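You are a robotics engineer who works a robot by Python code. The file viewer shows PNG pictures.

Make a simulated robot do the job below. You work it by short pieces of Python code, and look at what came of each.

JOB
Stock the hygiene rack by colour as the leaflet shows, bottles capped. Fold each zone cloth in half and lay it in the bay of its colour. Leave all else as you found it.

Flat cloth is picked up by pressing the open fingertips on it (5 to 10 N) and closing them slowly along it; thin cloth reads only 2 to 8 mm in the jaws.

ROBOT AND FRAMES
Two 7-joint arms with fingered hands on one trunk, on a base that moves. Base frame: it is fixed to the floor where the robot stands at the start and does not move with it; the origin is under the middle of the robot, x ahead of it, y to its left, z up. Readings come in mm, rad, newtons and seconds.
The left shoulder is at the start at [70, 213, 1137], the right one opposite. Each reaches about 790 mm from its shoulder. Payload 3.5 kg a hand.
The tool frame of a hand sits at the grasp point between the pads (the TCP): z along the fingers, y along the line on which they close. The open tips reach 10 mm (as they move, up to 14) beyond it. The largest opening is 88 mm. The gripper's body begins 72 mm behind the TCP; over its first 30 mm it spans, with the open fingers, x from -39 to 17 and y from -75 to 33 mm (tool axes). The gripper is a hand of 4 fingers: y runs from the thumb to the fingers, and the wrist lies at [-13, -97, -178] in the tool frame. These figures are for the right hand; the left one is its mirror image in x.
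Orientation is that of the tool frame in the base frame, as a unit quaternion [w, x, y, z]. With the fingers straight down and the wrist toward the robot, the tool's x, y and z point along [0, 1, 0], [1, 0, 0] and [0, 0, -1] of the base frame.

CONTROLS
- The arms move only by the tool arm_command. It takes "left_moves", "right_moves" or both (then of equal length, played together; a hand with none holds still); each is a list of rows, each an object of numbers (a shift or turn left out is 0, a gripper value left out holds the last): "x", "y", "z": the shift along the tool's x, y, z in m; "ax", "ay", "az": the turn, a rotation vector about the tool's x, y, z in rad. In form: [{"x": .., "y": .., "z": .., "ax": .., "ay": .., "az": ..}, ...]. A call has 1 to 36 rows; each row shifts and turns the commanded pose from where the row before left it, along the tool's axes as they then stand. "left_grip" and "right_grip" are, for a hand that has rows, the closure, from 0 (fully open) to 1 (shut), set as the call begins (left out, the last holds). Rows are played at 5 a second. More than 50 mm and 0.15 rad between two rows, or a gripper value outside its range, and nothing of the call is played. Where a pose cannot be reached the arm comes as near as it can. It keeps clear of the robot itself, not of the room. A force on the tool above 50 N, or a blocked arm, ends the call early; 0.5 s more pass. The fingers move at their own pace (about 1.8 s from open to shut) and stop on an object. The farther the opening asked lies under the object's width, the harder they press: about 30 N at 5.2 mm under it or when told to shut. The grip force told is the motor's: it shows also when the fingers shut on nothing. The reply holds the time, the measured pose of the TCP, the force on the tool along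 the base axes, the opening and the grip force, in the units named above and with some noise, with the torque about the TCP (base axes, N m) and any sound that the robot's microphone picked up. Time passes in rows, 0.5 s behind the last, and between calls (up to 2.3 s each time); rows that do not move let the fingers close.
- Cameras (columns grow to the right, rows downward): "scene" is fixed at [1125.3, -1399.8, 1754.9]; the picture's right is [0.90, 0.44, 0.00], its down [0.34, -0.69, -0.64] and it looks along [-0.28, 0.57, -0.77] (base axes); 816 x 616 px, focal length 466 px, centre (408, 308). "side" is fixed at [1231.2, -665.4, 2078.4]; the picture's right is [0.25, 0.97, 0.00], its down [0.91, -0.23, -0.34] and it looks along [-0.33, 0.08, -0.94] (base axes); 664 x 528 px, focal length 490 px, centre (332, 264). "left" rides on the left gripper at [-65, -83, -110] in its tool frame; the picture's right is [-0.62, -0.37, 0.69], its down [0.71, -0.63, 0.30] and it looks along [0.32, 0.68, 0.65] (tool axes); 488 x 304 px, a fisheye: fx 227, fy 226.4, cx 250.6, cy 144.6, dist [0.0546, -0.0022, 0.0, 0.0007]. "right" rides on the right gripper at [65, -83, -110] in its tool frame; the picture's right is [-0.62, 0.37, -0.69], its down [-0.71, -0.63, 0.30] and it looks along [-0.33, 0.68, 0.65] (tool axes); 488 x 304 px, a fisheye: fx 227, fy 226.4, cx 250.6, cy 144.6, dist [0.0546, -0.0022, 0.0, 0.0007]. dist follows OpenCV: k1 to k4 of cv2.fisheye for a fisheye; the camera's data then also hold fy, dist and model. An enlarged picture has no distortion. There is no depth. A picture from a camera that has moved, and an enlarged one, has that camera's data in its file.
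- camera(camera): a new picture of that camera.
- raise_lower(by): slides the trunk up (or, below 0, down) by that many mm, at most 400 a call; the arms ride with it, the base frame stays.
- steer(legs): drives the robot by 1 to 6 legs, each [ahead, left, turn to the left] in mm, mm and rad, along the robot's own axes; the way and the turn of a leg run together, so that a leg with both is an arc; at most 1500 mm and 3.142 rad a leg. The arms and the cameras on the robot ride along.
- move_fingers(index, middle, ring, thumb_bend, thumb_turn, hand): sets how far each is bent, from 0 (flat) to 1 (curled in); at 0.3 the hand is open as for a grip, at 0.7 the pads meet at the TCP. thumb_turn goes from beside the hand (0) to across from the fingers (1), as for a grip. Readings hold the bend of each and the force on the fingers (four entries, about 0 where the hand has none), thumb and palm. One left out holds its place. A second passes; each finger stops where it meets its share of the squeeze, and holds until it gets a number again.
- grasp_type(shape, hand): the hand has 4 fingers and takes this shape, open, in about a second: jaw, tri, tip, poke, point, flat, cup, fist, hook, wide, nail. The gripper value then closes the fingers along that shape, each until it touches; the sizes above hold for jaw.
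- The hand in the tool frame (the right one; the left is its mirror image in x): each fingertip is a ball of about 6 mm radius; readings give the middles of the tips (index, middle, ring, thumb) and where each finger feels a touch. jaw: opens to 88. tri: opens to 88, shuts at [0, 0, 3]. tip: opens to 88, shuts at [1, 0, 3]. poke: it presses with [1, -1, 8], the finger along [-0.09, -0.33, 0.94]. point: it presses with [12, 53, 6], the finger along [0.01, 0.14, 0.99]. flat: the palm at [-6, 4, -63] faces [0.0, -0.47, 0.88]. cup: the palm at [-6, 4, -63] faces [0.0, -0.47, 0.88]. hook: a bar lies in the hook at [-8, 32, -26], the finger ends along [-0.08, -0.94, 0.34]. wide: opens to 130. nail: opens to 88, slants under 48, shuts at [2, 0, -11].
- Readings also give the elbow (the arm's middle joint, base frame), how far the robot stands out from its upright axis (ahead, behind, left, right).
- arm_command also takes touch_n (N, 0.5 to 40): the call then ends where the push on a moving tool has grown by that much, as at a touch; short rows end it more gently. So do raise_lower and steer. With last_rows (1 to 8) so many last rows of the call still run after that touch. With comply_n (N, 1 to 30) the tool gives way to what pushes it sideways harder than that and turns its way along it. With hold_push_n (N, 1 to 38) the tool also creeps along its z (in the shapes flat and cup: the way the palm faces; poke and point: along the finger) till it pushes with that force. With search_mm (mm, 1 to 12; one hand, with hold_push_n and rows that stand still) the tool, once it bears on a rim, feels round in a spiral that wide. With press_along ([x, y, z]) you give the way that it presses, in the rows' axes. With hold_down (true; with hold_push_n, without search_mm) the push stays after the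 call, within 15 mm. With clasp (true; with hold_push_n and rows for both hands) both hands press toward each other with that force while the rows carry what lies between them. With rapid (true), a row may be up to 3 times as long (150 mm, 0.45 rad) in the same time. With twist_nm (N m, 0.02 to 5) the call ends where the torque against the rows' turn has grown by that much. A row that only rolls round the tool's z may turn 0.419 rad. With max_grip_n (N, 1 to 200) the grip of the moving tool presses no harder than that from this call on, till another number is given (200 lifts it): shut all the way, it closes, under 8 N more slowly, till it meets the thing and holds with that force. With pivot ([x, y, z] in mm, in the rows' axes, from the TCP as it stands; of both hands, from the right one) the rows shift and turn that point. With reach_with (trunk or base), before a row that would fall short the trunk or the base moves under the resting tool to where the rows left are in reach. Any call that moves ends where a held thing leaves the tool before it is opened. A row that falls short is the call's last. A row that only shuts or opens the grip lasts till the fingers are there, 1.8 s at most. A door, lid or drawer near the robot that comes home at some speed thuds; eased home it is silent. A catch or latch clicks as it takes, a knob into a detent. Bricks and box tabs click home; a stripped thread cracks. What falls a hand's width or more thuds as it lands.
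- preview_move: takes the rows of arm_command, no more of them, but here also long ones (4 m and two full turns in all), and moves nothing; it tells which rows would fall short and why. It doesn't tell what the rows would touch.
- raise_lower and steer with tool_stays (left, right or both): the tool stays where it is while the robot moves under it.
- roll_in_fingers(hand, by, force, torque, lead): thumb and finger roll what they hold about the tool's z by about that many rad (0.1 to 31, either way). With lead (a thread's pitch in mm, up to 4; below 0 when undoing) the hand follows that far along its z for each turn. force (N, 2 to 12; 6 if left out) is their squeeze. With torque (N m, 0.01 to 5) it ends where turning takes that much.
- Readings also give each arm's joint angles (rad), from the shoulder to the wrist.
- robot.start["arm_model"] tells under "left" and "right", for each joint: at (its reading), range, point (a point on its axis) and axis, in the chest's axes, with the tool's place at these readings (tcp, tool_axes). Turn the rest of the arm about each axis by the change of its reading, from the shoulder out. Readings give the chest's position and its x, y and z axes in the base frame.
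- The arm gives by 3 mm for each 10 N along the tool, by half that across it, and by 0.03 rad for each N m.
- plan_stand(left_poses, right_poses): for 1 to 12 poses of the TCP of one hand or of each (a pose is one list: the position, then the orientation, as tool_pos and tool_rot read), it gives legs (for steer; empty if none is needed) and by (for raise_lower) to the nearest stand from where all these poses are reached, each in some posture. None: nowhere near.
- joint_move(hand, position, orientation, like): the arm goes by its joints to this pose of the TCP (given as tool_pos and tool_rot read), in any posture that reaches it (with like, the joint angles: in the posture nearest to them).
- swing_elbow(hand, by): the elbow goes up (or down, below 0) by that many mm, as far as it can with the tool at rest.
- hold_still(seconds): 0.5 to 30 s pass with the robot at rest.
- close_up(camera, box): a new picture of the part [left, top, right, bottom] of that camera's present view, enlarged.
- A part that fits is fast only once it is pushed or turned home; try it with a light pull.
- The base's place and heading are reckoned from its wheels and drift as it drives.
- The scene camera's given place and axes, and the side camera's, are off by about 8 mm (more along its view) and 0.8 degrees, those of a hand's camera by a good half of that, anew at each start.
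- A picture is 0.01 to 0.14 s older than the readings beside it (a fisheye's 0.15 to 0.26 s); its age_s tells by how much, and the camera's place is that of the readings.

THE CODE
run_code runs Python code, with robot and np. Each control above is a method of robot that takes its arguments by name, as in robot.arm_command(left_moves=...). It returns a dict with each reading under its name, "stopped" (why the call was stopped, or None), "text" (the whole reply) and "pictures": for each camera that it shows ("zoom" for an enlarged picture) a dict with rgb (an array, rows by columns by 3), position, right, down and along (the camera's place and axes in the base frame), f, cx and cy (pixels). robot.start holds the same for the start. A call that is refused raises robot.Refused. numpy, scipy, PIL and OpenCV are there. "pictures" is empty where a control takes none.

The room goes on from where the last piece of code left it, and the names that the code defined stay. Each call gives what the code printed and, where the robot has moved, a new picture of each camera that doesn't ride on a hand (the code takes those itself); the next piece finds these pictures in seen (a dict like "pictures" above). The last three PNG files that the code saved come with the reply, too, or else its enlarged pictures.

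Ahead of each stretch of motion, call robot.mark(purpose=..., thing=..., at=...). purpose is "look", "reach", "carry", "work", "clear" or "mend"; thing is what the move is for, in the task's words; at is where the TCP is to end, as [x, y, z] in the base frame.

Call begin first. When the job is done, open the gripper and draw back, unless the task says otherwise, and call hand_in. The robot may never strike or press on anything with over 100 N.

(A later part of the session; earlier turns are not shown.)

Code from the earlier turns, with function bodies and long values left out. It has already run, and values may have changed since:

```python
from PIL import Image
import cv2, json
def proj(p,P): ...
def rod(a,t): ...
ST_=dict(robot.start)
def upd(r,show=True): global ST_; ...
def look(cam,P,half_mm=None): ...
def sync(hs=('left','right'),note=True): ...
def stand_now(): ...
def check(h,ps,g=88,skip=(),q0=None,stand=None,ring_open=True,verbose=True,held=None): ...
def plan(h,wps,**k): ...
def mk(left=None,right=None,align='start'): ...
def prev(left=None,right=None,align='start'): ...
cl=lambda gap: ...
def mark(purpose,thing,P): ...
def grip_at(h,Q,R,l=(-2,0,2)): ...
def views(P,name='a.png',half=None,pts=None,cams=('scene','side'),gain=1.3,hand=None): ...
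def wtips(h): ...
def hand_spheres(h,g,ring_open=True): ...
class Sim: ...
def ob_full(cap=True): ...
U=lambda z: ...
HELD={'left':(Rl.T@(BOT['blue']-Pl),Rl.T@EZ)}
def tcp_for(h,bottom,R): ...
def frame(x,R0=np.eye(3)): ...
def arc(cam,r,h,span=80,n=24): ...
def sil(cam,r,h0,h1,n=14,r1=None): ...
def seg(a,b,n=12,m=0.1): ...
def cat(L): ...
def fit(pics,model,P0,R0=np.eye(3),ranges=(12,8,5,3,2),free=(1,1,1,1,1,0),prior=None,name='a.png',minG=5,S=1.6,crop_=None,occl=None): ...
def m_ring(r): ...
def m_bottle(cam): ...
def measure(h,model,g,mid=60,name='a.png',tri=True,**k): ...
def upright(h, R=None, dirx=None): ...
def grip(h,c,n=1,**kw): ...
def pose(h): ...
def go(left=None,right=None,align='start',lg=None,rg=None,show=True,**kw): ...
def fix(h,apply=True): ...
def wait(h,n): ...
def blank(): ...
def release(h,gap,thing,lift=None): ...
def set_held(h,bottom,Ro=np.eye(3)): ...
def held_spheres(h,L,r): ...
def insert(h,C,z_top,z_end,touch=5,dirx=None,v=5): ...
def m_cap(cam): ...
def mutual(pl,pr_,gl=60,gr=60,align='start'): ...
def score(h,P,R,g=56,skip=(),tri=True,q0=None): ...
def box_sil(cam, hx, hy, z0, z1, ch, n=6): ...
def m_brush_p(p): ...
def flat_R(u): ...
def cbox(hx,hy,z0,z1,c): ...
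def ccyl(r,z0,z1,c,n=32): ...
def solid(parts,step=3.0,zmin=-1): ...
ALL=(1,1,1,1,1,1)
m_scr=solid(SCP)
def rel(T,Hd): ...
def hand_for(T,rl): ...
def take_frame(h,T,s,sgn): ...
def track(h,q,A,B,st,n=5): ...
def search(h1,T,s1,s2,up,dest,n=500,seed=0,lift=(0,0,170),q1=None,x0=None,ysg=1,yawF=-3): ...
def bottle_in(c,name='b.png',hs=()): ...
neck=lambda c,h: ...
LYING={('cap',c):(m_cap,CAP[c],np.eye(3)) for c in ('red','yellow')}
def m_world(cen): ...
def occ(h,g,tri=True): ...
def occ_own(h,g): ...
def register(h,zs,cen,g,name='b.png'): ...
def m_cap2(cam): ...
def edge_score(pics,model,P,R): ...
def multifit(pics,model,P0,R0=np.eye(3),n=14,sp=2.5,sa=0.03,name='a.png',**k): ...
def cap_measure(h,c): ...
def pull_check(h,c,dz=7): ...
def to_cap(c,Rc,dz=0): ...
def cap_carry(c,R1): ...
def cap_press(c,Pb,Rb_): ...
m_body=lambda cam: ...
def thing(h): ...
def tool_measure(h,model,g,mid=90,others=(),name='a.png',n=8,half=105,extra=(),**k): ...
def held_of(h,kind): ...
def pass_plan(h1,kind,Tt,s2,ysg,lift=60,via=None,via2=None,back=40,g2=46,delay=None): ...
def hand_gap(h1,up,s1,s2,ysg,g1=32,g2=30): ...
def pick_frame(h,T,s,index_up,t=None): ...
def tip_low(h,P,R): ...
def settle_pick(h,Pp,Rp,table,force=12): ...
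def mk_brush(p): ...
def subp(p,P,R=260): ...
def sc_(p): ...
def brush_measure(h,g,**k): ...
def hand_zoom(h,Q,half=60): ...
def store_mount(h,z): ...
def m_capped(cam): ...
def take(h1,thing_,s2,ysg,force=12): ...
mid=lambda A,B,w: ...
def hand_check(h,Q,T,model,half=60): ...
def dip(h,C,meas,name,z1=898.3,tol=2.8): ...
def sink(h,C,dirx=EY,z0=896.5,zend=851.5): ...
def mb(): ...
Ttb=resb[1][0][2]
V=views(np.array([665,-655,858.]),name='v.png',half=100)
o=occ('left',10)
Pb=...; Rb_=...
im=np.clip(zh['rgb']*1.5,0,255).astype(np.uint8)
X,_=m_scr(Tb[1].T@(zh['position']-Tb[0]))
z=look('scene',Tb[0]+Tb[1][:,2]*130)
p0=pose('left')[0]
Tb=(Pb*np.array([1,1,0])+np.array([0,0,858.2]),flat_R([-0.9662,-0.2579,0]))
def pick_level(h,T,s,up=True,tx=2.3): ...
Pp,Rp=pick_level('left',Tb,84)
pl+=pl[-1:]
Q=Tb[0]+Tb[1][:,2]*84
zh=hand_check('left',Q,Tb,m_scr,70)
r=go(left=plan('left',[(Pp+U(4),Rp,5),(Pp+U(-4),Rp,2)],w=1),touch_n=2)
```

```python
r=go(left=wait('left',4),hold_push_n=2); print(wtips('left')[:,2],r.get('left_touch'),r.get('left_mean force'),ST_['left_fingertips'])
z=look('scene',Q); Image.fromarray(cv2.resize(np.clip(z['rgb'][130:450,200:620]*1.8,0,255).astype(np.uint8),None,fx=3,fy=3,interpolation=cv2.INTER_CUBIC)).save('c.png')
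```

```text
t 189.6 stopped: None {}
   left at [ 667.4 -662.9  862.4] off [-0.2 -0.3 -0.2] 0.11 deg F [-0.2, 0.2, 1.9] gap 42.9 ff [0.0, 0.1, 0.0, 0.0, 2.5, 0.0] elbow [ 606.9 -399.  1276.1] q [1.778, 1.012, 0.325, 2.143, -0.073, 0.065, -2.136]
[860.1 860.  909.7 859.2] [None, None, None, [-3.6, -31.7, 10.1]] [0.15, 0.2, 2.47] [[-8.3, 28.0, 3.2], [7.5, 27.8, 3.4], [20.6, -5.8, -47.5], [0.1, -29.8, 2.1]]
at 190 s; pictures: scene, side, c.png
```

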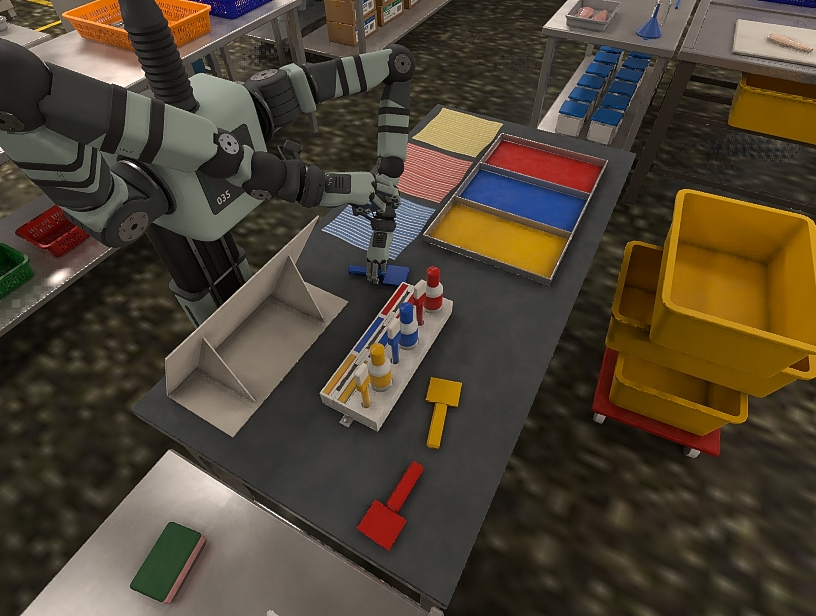

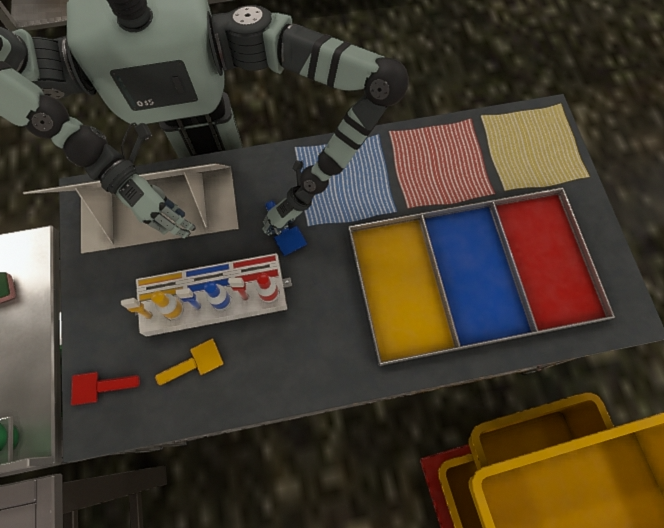

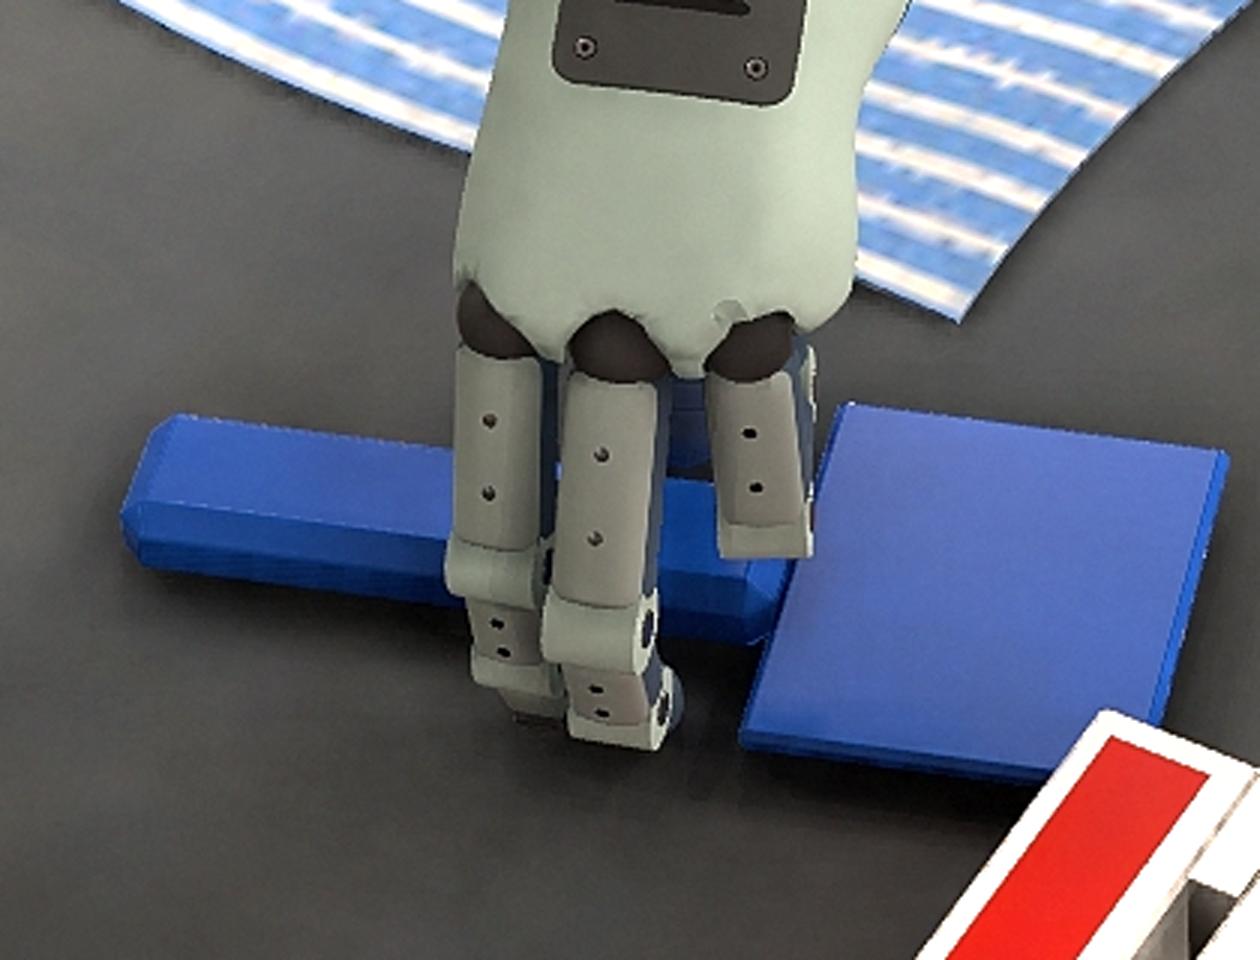

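```python
r=grip('left',1,n=7,max_grip_n=16); print(ST_['left_bend'],ST_['left_grip_force'])
set_held('left',*Tb); z0_=hand_check('left',Q,Tb,m_scr,70)
P,R=pose('left'); pl=plan('left',[(P+U(12),R,5)],w=1); pl+=pl[-1:]*2
r=go(left=pl); print(ST_['left_fingertips'],r.get('left_touch'),r.get('left_mean force'),ST_['left_bend'],ST_['left_grip_force'])
T=thing('left'); z1_=hand_check('left',T[0]+T[1][:,2]*84,T,m_scr,70)
Image.fromarray(np.clip(np.hstack([z0_['rgb'],z1_['rgb']])*1.5,0,255).astype(np.uint8)).resize((1952,976)).save('b.png')
tool_measure('left',m_scr,26,mid=80)
```

```text
t 193.0 stopped: None {}
   left at [ 667.6 -662.7  862.3] off [ 0.5  0.4 -0.1] 0.21 deg F [-1.8, 2.1, 4.8] gap 12.9 ff [8.6, 6.5, 0.0, 0.0, 18.3, 0.0] elbow [ 606.4 -397.8 1278.2] q [1.78, 1.014, 0.323, 2.145, -0.07, 0.065, -2.135]
   tips [[-6.9, 10.1, 3.4], [7.3, 9.1, 2.7], [21.3, -3.7, -55.3], [1.3, -25.0, 3.4]] touch [[-6.8, 5.8, 4.0], [7.7, 6.7, 3.6], None, [0.0, -21.5, 3.4]]
[0.66, 0.67, 1.0, 0.55, 1.0] 16.1
t 194.3 stopped: None {}
   left at [ 667.9 -662.6  874.2] off [ 1.   0.4 -0.4] 0.17 deg F [0.7, 0.2, -0.2] gap 12.8 ff [8.8, 7.7, 0.0, 0.1, 16.6, 0.0] elbow [ 600.2 -392.2 1285.8] q [1.833, 1.033, 0.307, 2.175, -0.045, 0.061, -2.128]
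[[-6.9, 10.1, 3.4], [7.3, 9.1, 2.7], [22.4, -4.0, -54.7], [0.3, -22.9, 3.3]] [[-6.8, 5.0, 4.6], [6.6, 6.9, 2.4], None, [1.1, -19.6, 2.6]] [-0.16, -0.07, -0.13] [0.66, 0.66, 1.0, 0.6, 1.0] 16.0
[(np.float64(46.5), [748.8, -639.2, 871.3]), (np.float64(45.6), [749.2, -638.9, 872.8]), (np.float64(45.6), [749.2, -638.9, 872.8]), (np.float64(45.6), [749.2, -638.9, 872.8])]
fit [ 748.8 -639.2  871.4] axis [-0.9786, -0.203, -0.0325] n [105, 96] inl 0.87 sd [0.11, 0.13, 0.23, 0.43, 0.23, 0.16]
   vs expected [0.3 0.6 1.3] turned deg [-0.2 -1.9 -3.2] x [0.203, -0.979, 0.011]
at 194 s; pictures: scene, side, b.png, v.png, a.png
```

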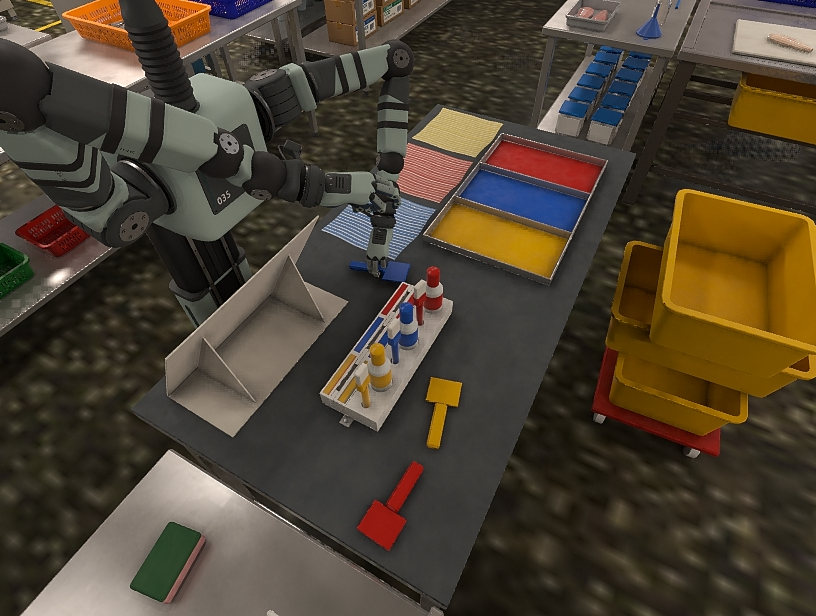

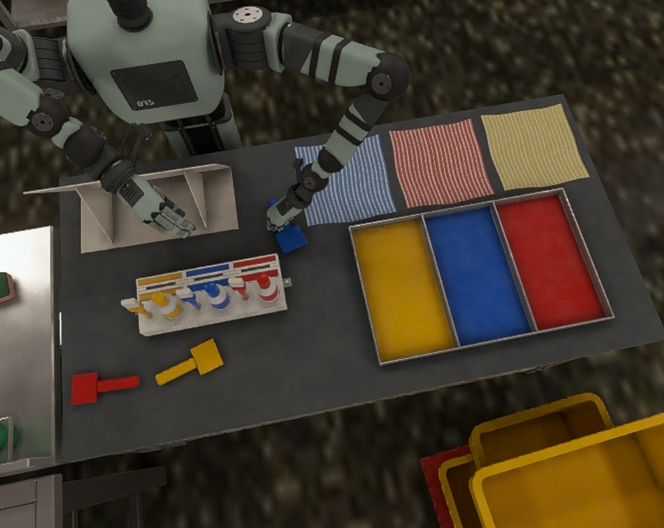

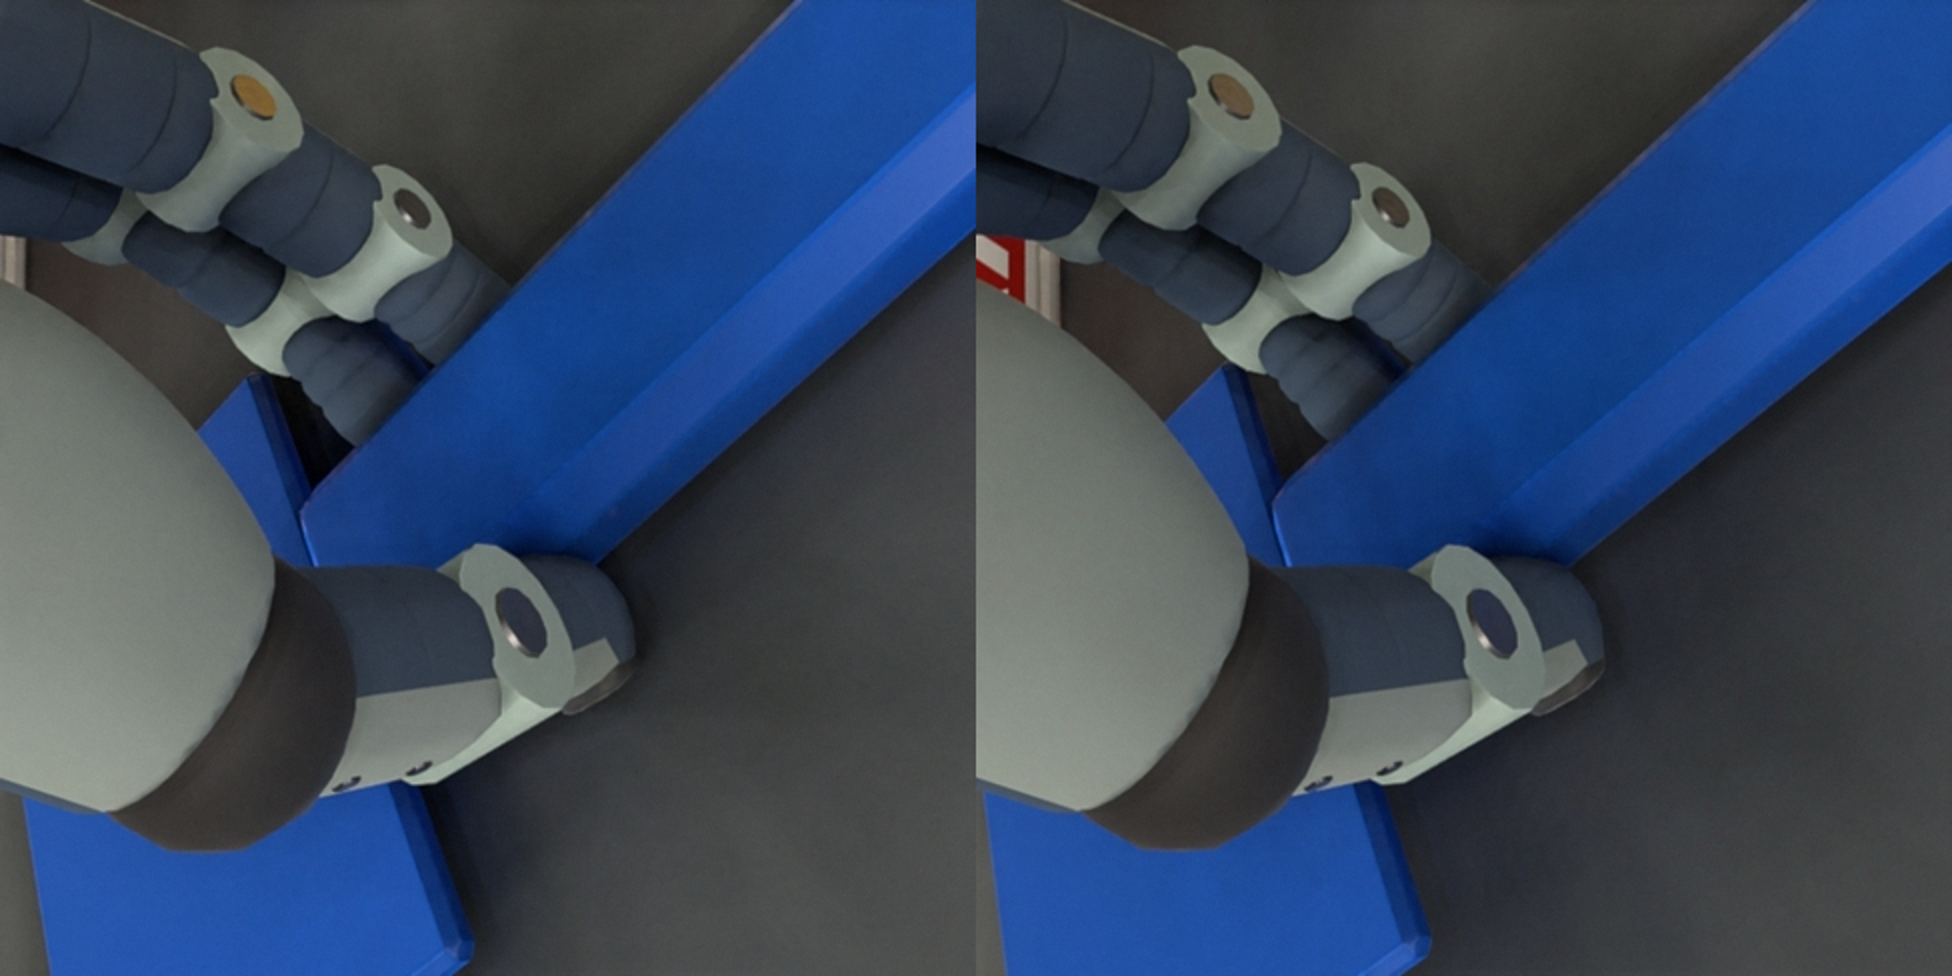

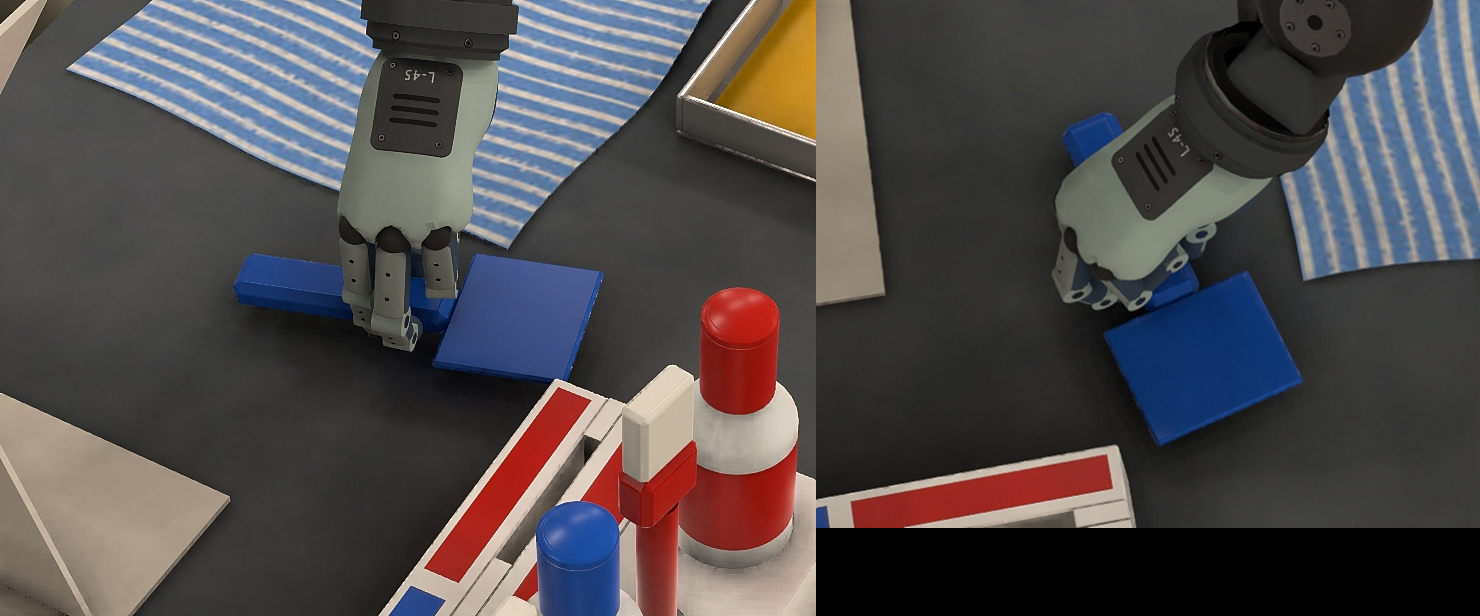

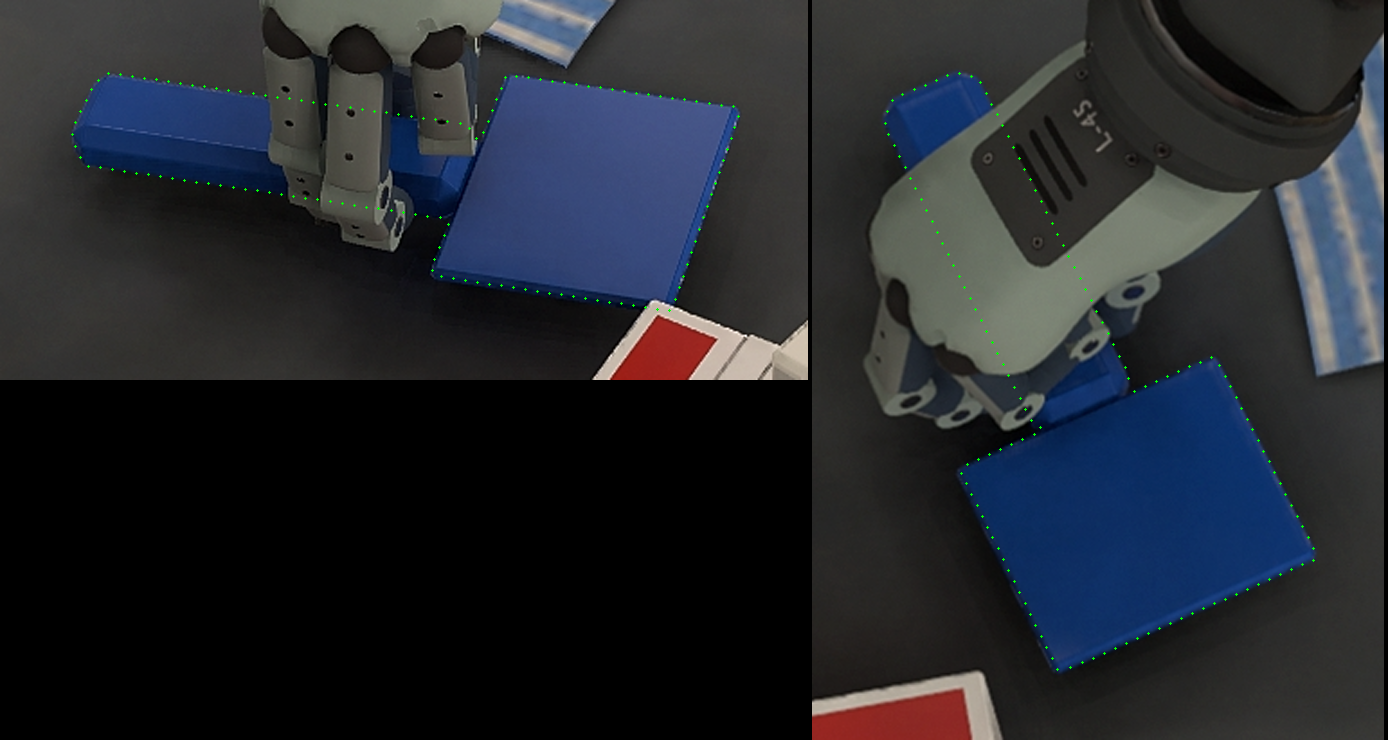

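```python
T0=thing('left'); za=hand_zoom('left',T0[0]+T0[1][:,2]*100,60)
r=upd(robot.hold_still(seconds=1.5),False); 
print(r['left_fingertips'],r.get('left_touch'),r['left_finger forces'],r['left_bend'],r.get('left_mean force'))
zb=hand_zoom('left',T0[0]+T0[1][:,2]*100,60)
g0=cv2.cvtColor(za['rgb'].astype(np.uint8),cv2.COLOR_RGB2GRAY); g1=cv2.cvtColor(zb['rgb'].astype(np.uint8),cv2.COLOR_RGB2GRAY)
Image.fromarray(np.clip(np.dstack([g0,g1,g1])*2.0,0,255).astype(np.uint8)).resize((976,976)).save('b.png')
tool_measure('left',m_scr,26,mid=80)
```

```text
[[-6.9, 10.1, 3.4], [7.3, 9.1, 2.7], [22.4, -4.0, -54.7], [0.3, -22.9, 3.3]] [[-7.2, 5.9, 3.9], [7.5, 7.2, 3.5], None, [0.9, -19.6, 3.8]] [9.0, 7.4, 0.0, 0.1, 16.5, 0.0] [0.66, 0.66, 1.0, 0.59, 1.0] [0.05, 0.02, -0.68]
[(np.float64(45.0), [748.4, -637.5, 873.5]), (np.float64(45.0), [748.4, -637.5, 873.6]), (np.float64(45.0), [748.4, -637.5, 873.6]), (np.float64(45.0), [748.4, -637.5, 873.6])]
fit [ 748.4 -637.5  873.6] axis [-0.9739, -0.2245, -0.0341] n [107, 92] inl 0.84 sd [0.13, 0.16, 0.26, 0.46, 0.24, 0.23]
   vs expected [-0.4  1.7  2.2] turned deg [-2.2 -0.6  1.2] x [0.223, -0.974, 0.051]
at 196 s; pictures: scene, side, b.png, v.png, a.png
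```

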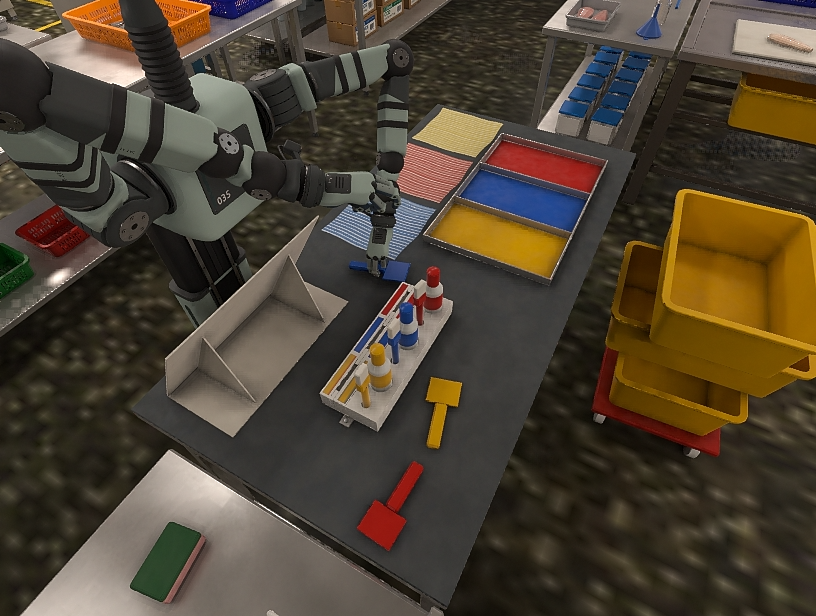

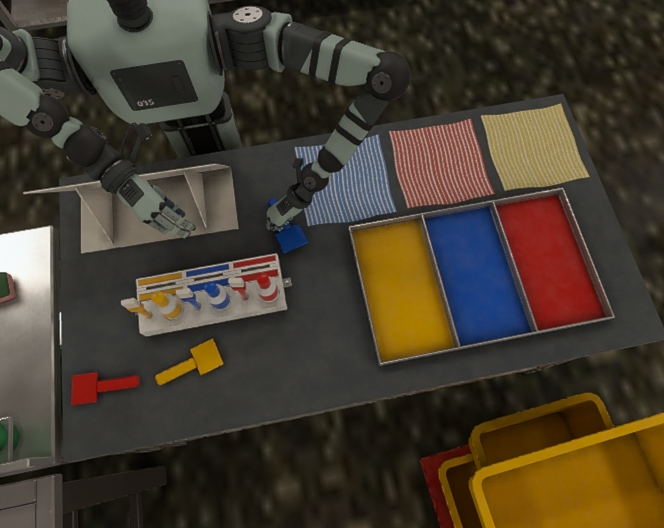

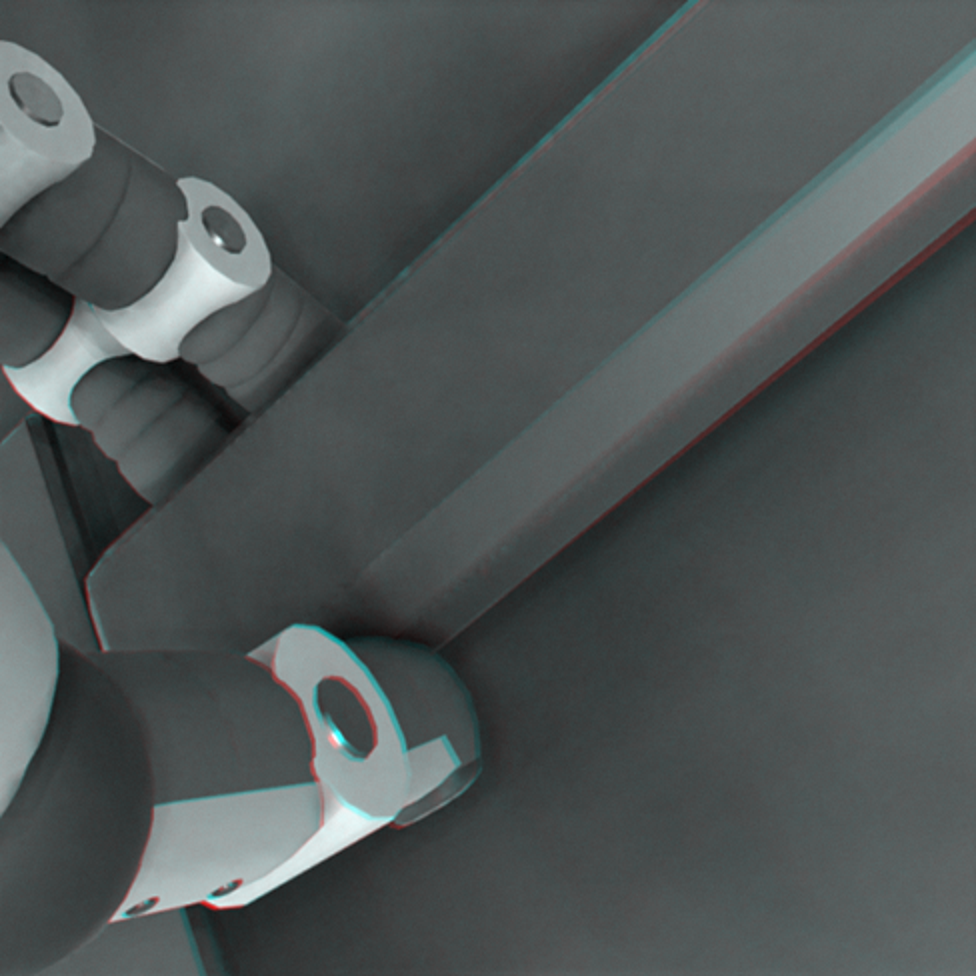

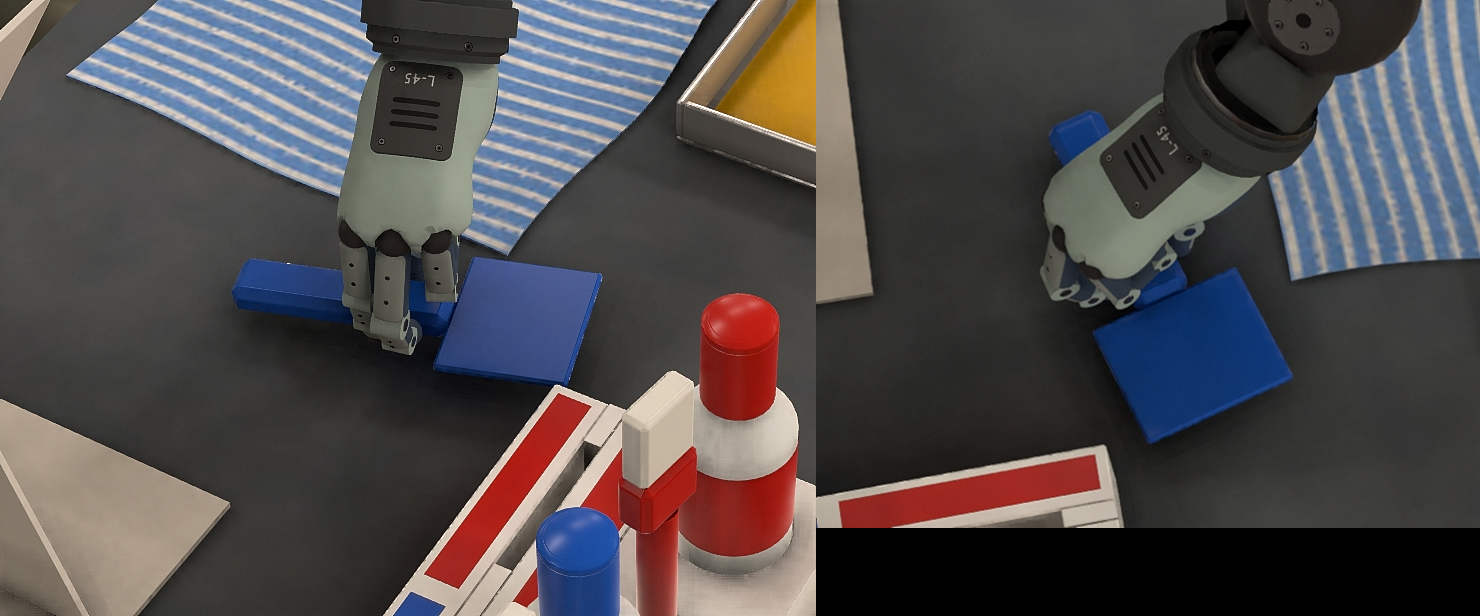

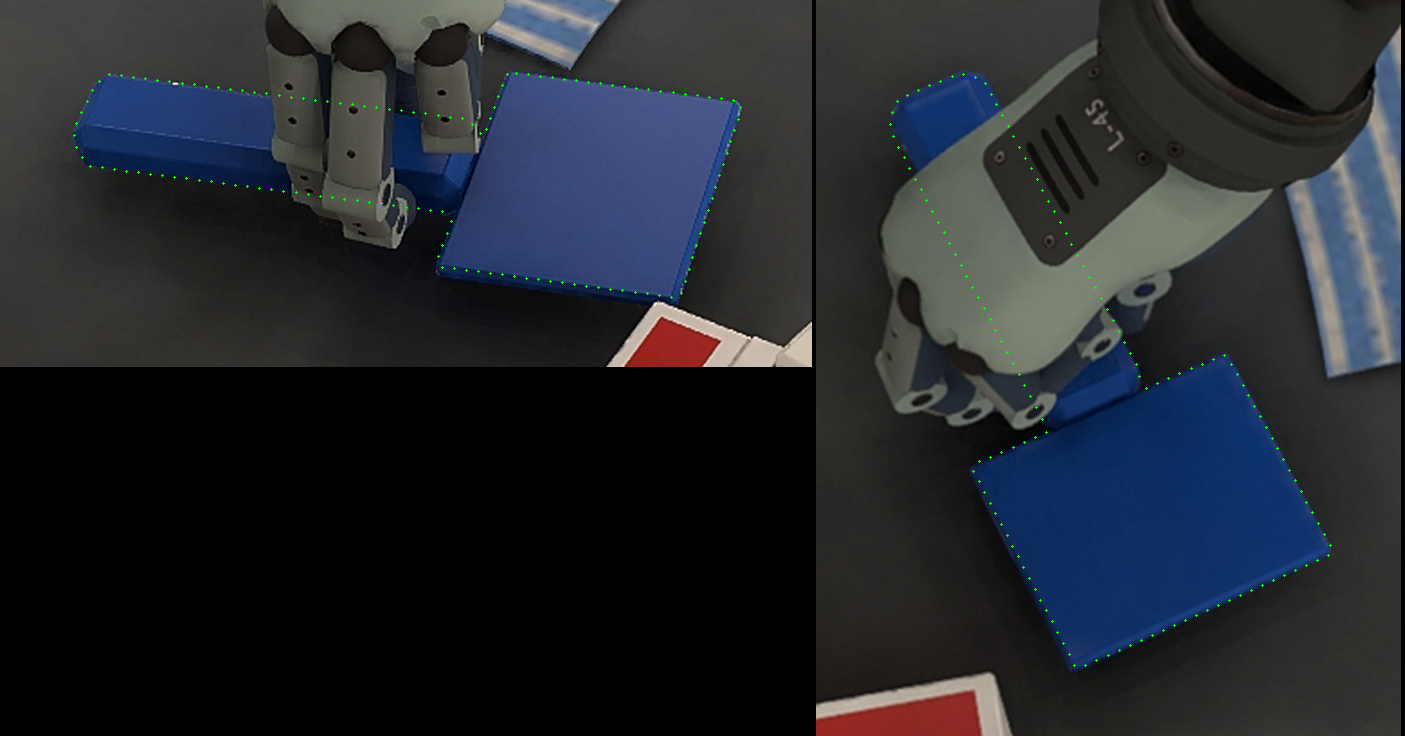

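```python
LYING.pop(('scraper','blue'),None)
P,R=pose('left'); B=hand_for(Ttb,(HELD['left'][0],HELD['left'][2]))
pl=plan('left',[(P+np.array([5,5,35]),mid(R,B[1],0.03),18),(np.array([700,-640,975.]),mid(R,B[1],0.4),25),(np.array([735,-645,1060.]),mid(R,B[1],0.75),30)],wmax=0.11)
check('left',pl,g=26,ring_open=False,held=held_of('left','scraper')); mutual(pl,wait('right',1),26,42); r=prev(left=pl); assert r['text'].startswith('every row')
mark('carry','blue scraper',B[0]); r=go(left=pl); print(ST_['left_fingertips'],r.get('left_touch'))
if r['stopped'] is None: tool_measure('left',m_scr,26,mid=80,others=[('right',42)])
```

```text
left 13 rows; ik err 0.1 arm-stand 162 lim 0.29 {'table': (10, 0), 'rack': (20, 0)} q end [2.18, 0.83, 0.49, 1.7, 0.42, -1.07, -1.11]
hand to hand (213, 12)
preview: every row is in reach
left 
t 198.9 stopped: None {}
   left at [ 735.4 -645.2 1060.4] off [ 1.  -0.6  1.1] 0.46 deg F [0.1, 0.7, -0.4] gap 12.6 ff [9.0, 7.5, 0.0, 0.0, 16.4, 0.0] elbow [ 625.6 -435.6 1370.8] q [2.187, 0.827, 0.466, 1.703, 0.389, -1.073, -1.089]
[[-6.9, 10.1, 3.4], [7.3, 9.1, 2.7], [22.4, -4.0, -54.7], [0.3, -22.9, 3.3]] [[-7.4, 6.1, 4.1], [6.5, 6.5, 2.7], None, [1.2, -21.1, 3.2]]
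[(np.float64(40.5), [774.0, -602.2, 999.0]), (np.float64(40.5), [774.0, -602.2, 999.0]), (np.float64(40.5), [774.0, -602.2, 999.0]), (np.float64(40.5), [774.0, -602.2, 999.0])]
fit [ 774.  -602.2  999. ] axis [-0.5279, -0.4479, 0.7216] n [64, 59] inl 0.83 sd [0.22, 0.24, 0.19, 0.33, 0.26, 0.34]
   vs expected [-0.3 -0.9 -0.9] turned deg [ 1.1  1.5 -2.9] x [0.371, -0.886, -0.279]
at 199 s; pictures: scene, side, v.png, a.png
```

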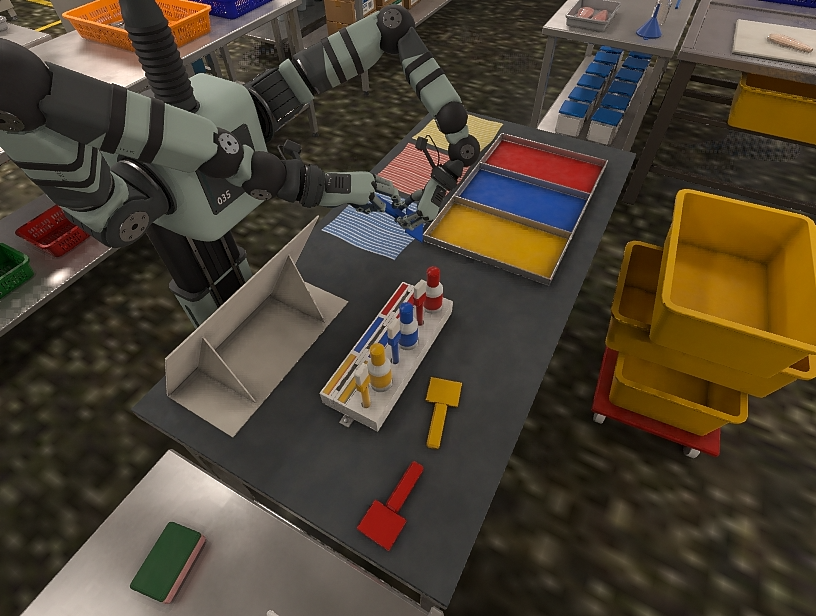

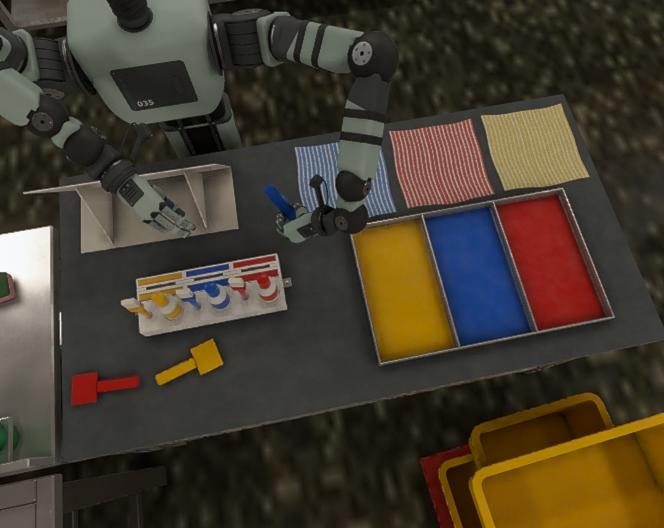

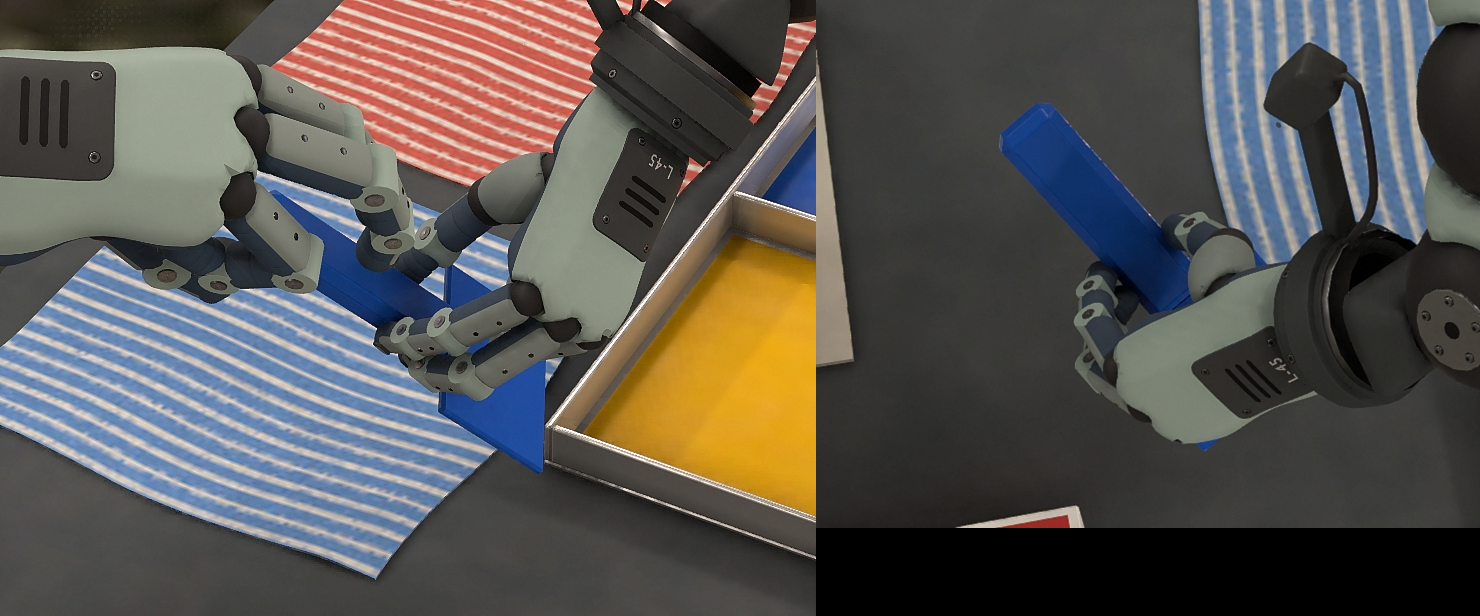

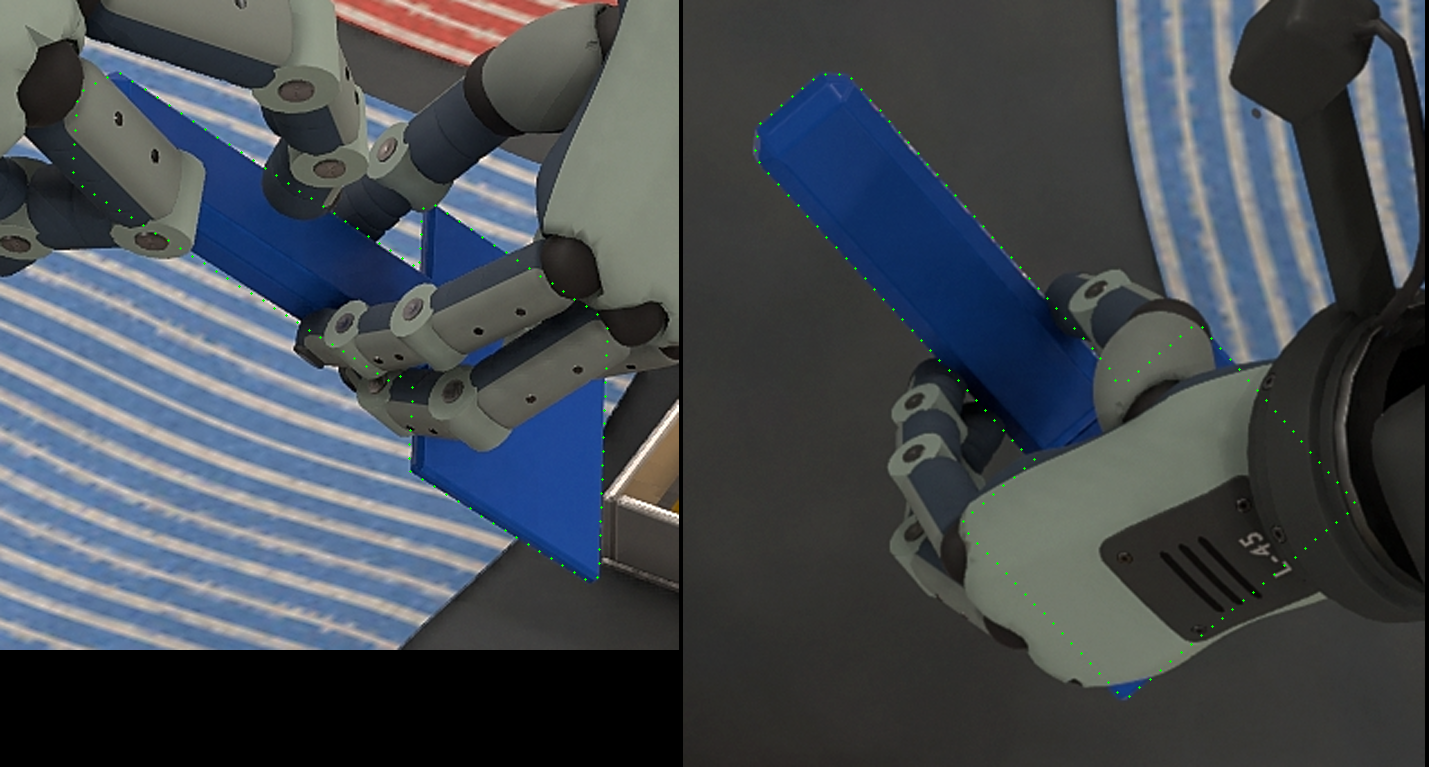

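```python
B=hand_for(Ttb,(HELD['left'][0],HELD['left'][2])); Cb=take_frame('right',Ttb,146,1)
pl=plan('left',[(B[0]+np.array([-15,25,-20]),mid(pose('left')[1],B[1],0.8),30),(B[0],B[1],25)],wmax=0.11)
pr_=wait('right',2)+plan('right',[(Cb[0]-Cb[1][:,2]*62,Cb[1],30),(Cb[0]-Cb[1][:,2]*40,Cb[1],20)])
n=max(len(pl),len(pr_))+1; pl+=pl[-1:]*(n-len(pl)); pr_+=pr_[-1:]*(n-len(pr_))
hs=held_of('left','scraper'); check('left',pl,g=26,ring_open=False,held=hs); check('right',pr_,g=42,ring_open=False); mutual(pl,pr_,26,42)
c,r_=hand_spheres('right',42,False)
print([round((np.linalg.norm((a[0]+hs[0]@a[1].T)[:,None]-(b[0]+c@b[1].T)[None],axis=2)-hs[1][:,None]-r_[None]).min()) for a,b in zip(pl,pr_)])
r=prev(pl,pr_); assert r['text'].startswith('every row')
r=go(pl,pr_)
if r['stopped'] is None:
    fix('right'); T=thing('left'); zh=hand_zoom('right',T[0]+T[1][:,2]*110,90)
    tool_measure('left',m_scr,26,mid=80,others=[('right',42)])
    T=thing('left'); zh=hand_check('right',T[0]+T[1][:,2]*130,T,m_scr,70)
```

```text
left 9 rows; ik err 0.1 arm-stand 215 lim 0.63 {} q end [1.97, 0.59, 0.82, 1.24, 0.41, -1.38, -0.66]
right 9 rows; ik err 0.1 arm-stand 174 lim 0.17 {} q end [2.75, 0.06, 0.79, 2.24, 0.19, 0.53, 0.23]
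hand to hand (87, 8)
[205, 186, 155, 114, 73, 43, 29, 27, 27]
preview: every row is in reach
left 
t 200.9 stopped: None {}
   left at [ 825.4 -725.3 1143.3] off [ 0.6  1.2 -0.3] 0.16 deg F [0.0, -0.6, -0.3] gap 12.7 ff [9.2, 8.3, 0.1, 0.1, 17.3, 0.0] elbow [ 676.6 -499.9 1354.1] q [1.984, 0.595, 0.813, 1.25, 0.405, -1.375, -0.658]
   right at [ 788.4 -772.  1231.1] off [-1.  -0.4  0.6] 0.15 deg F [-0.8, 0.3, 0.8] gap 39.2 ff [0.1, 0.1, 0.0, 0.0, 0.1, 0.0] elbow [  537.7 -1072.   1531. ] q [2.719, 0.094, 0.838, 2.243, 0.26, 0.536, 0.225]
right plate [('side', 0.97), ('scene', 0.93)] seen-expected [-1.1  0.9 -0.3] total bias [-1.4  0.7  1.3]
[(np.float64(40.0), [840.9, -679.3, 1076.2]), (np.float64(39.9), [841.0, -679.4, 1076.2]), (np.float64(39.9), [841.0, -679.3, 1076.2]), (np.float64(39.9), [840.9, -679.3, 1076.2])]
fit [ 841.  -679.3 1076.2] axis [-0.256, -0.5004, 0.8271] n [61, 64] inl 0.85 sd [0.2, 0.23, 0.19, 0.2, 0.22, 0.36]
   vs expected [-1.5 -0.1  1.5] turned deg [0.2 1.2 0.8] x [0.42, -0.828, -0.371]
at 201 s; pictures: scene, side, v.png, a.png, b.png
```

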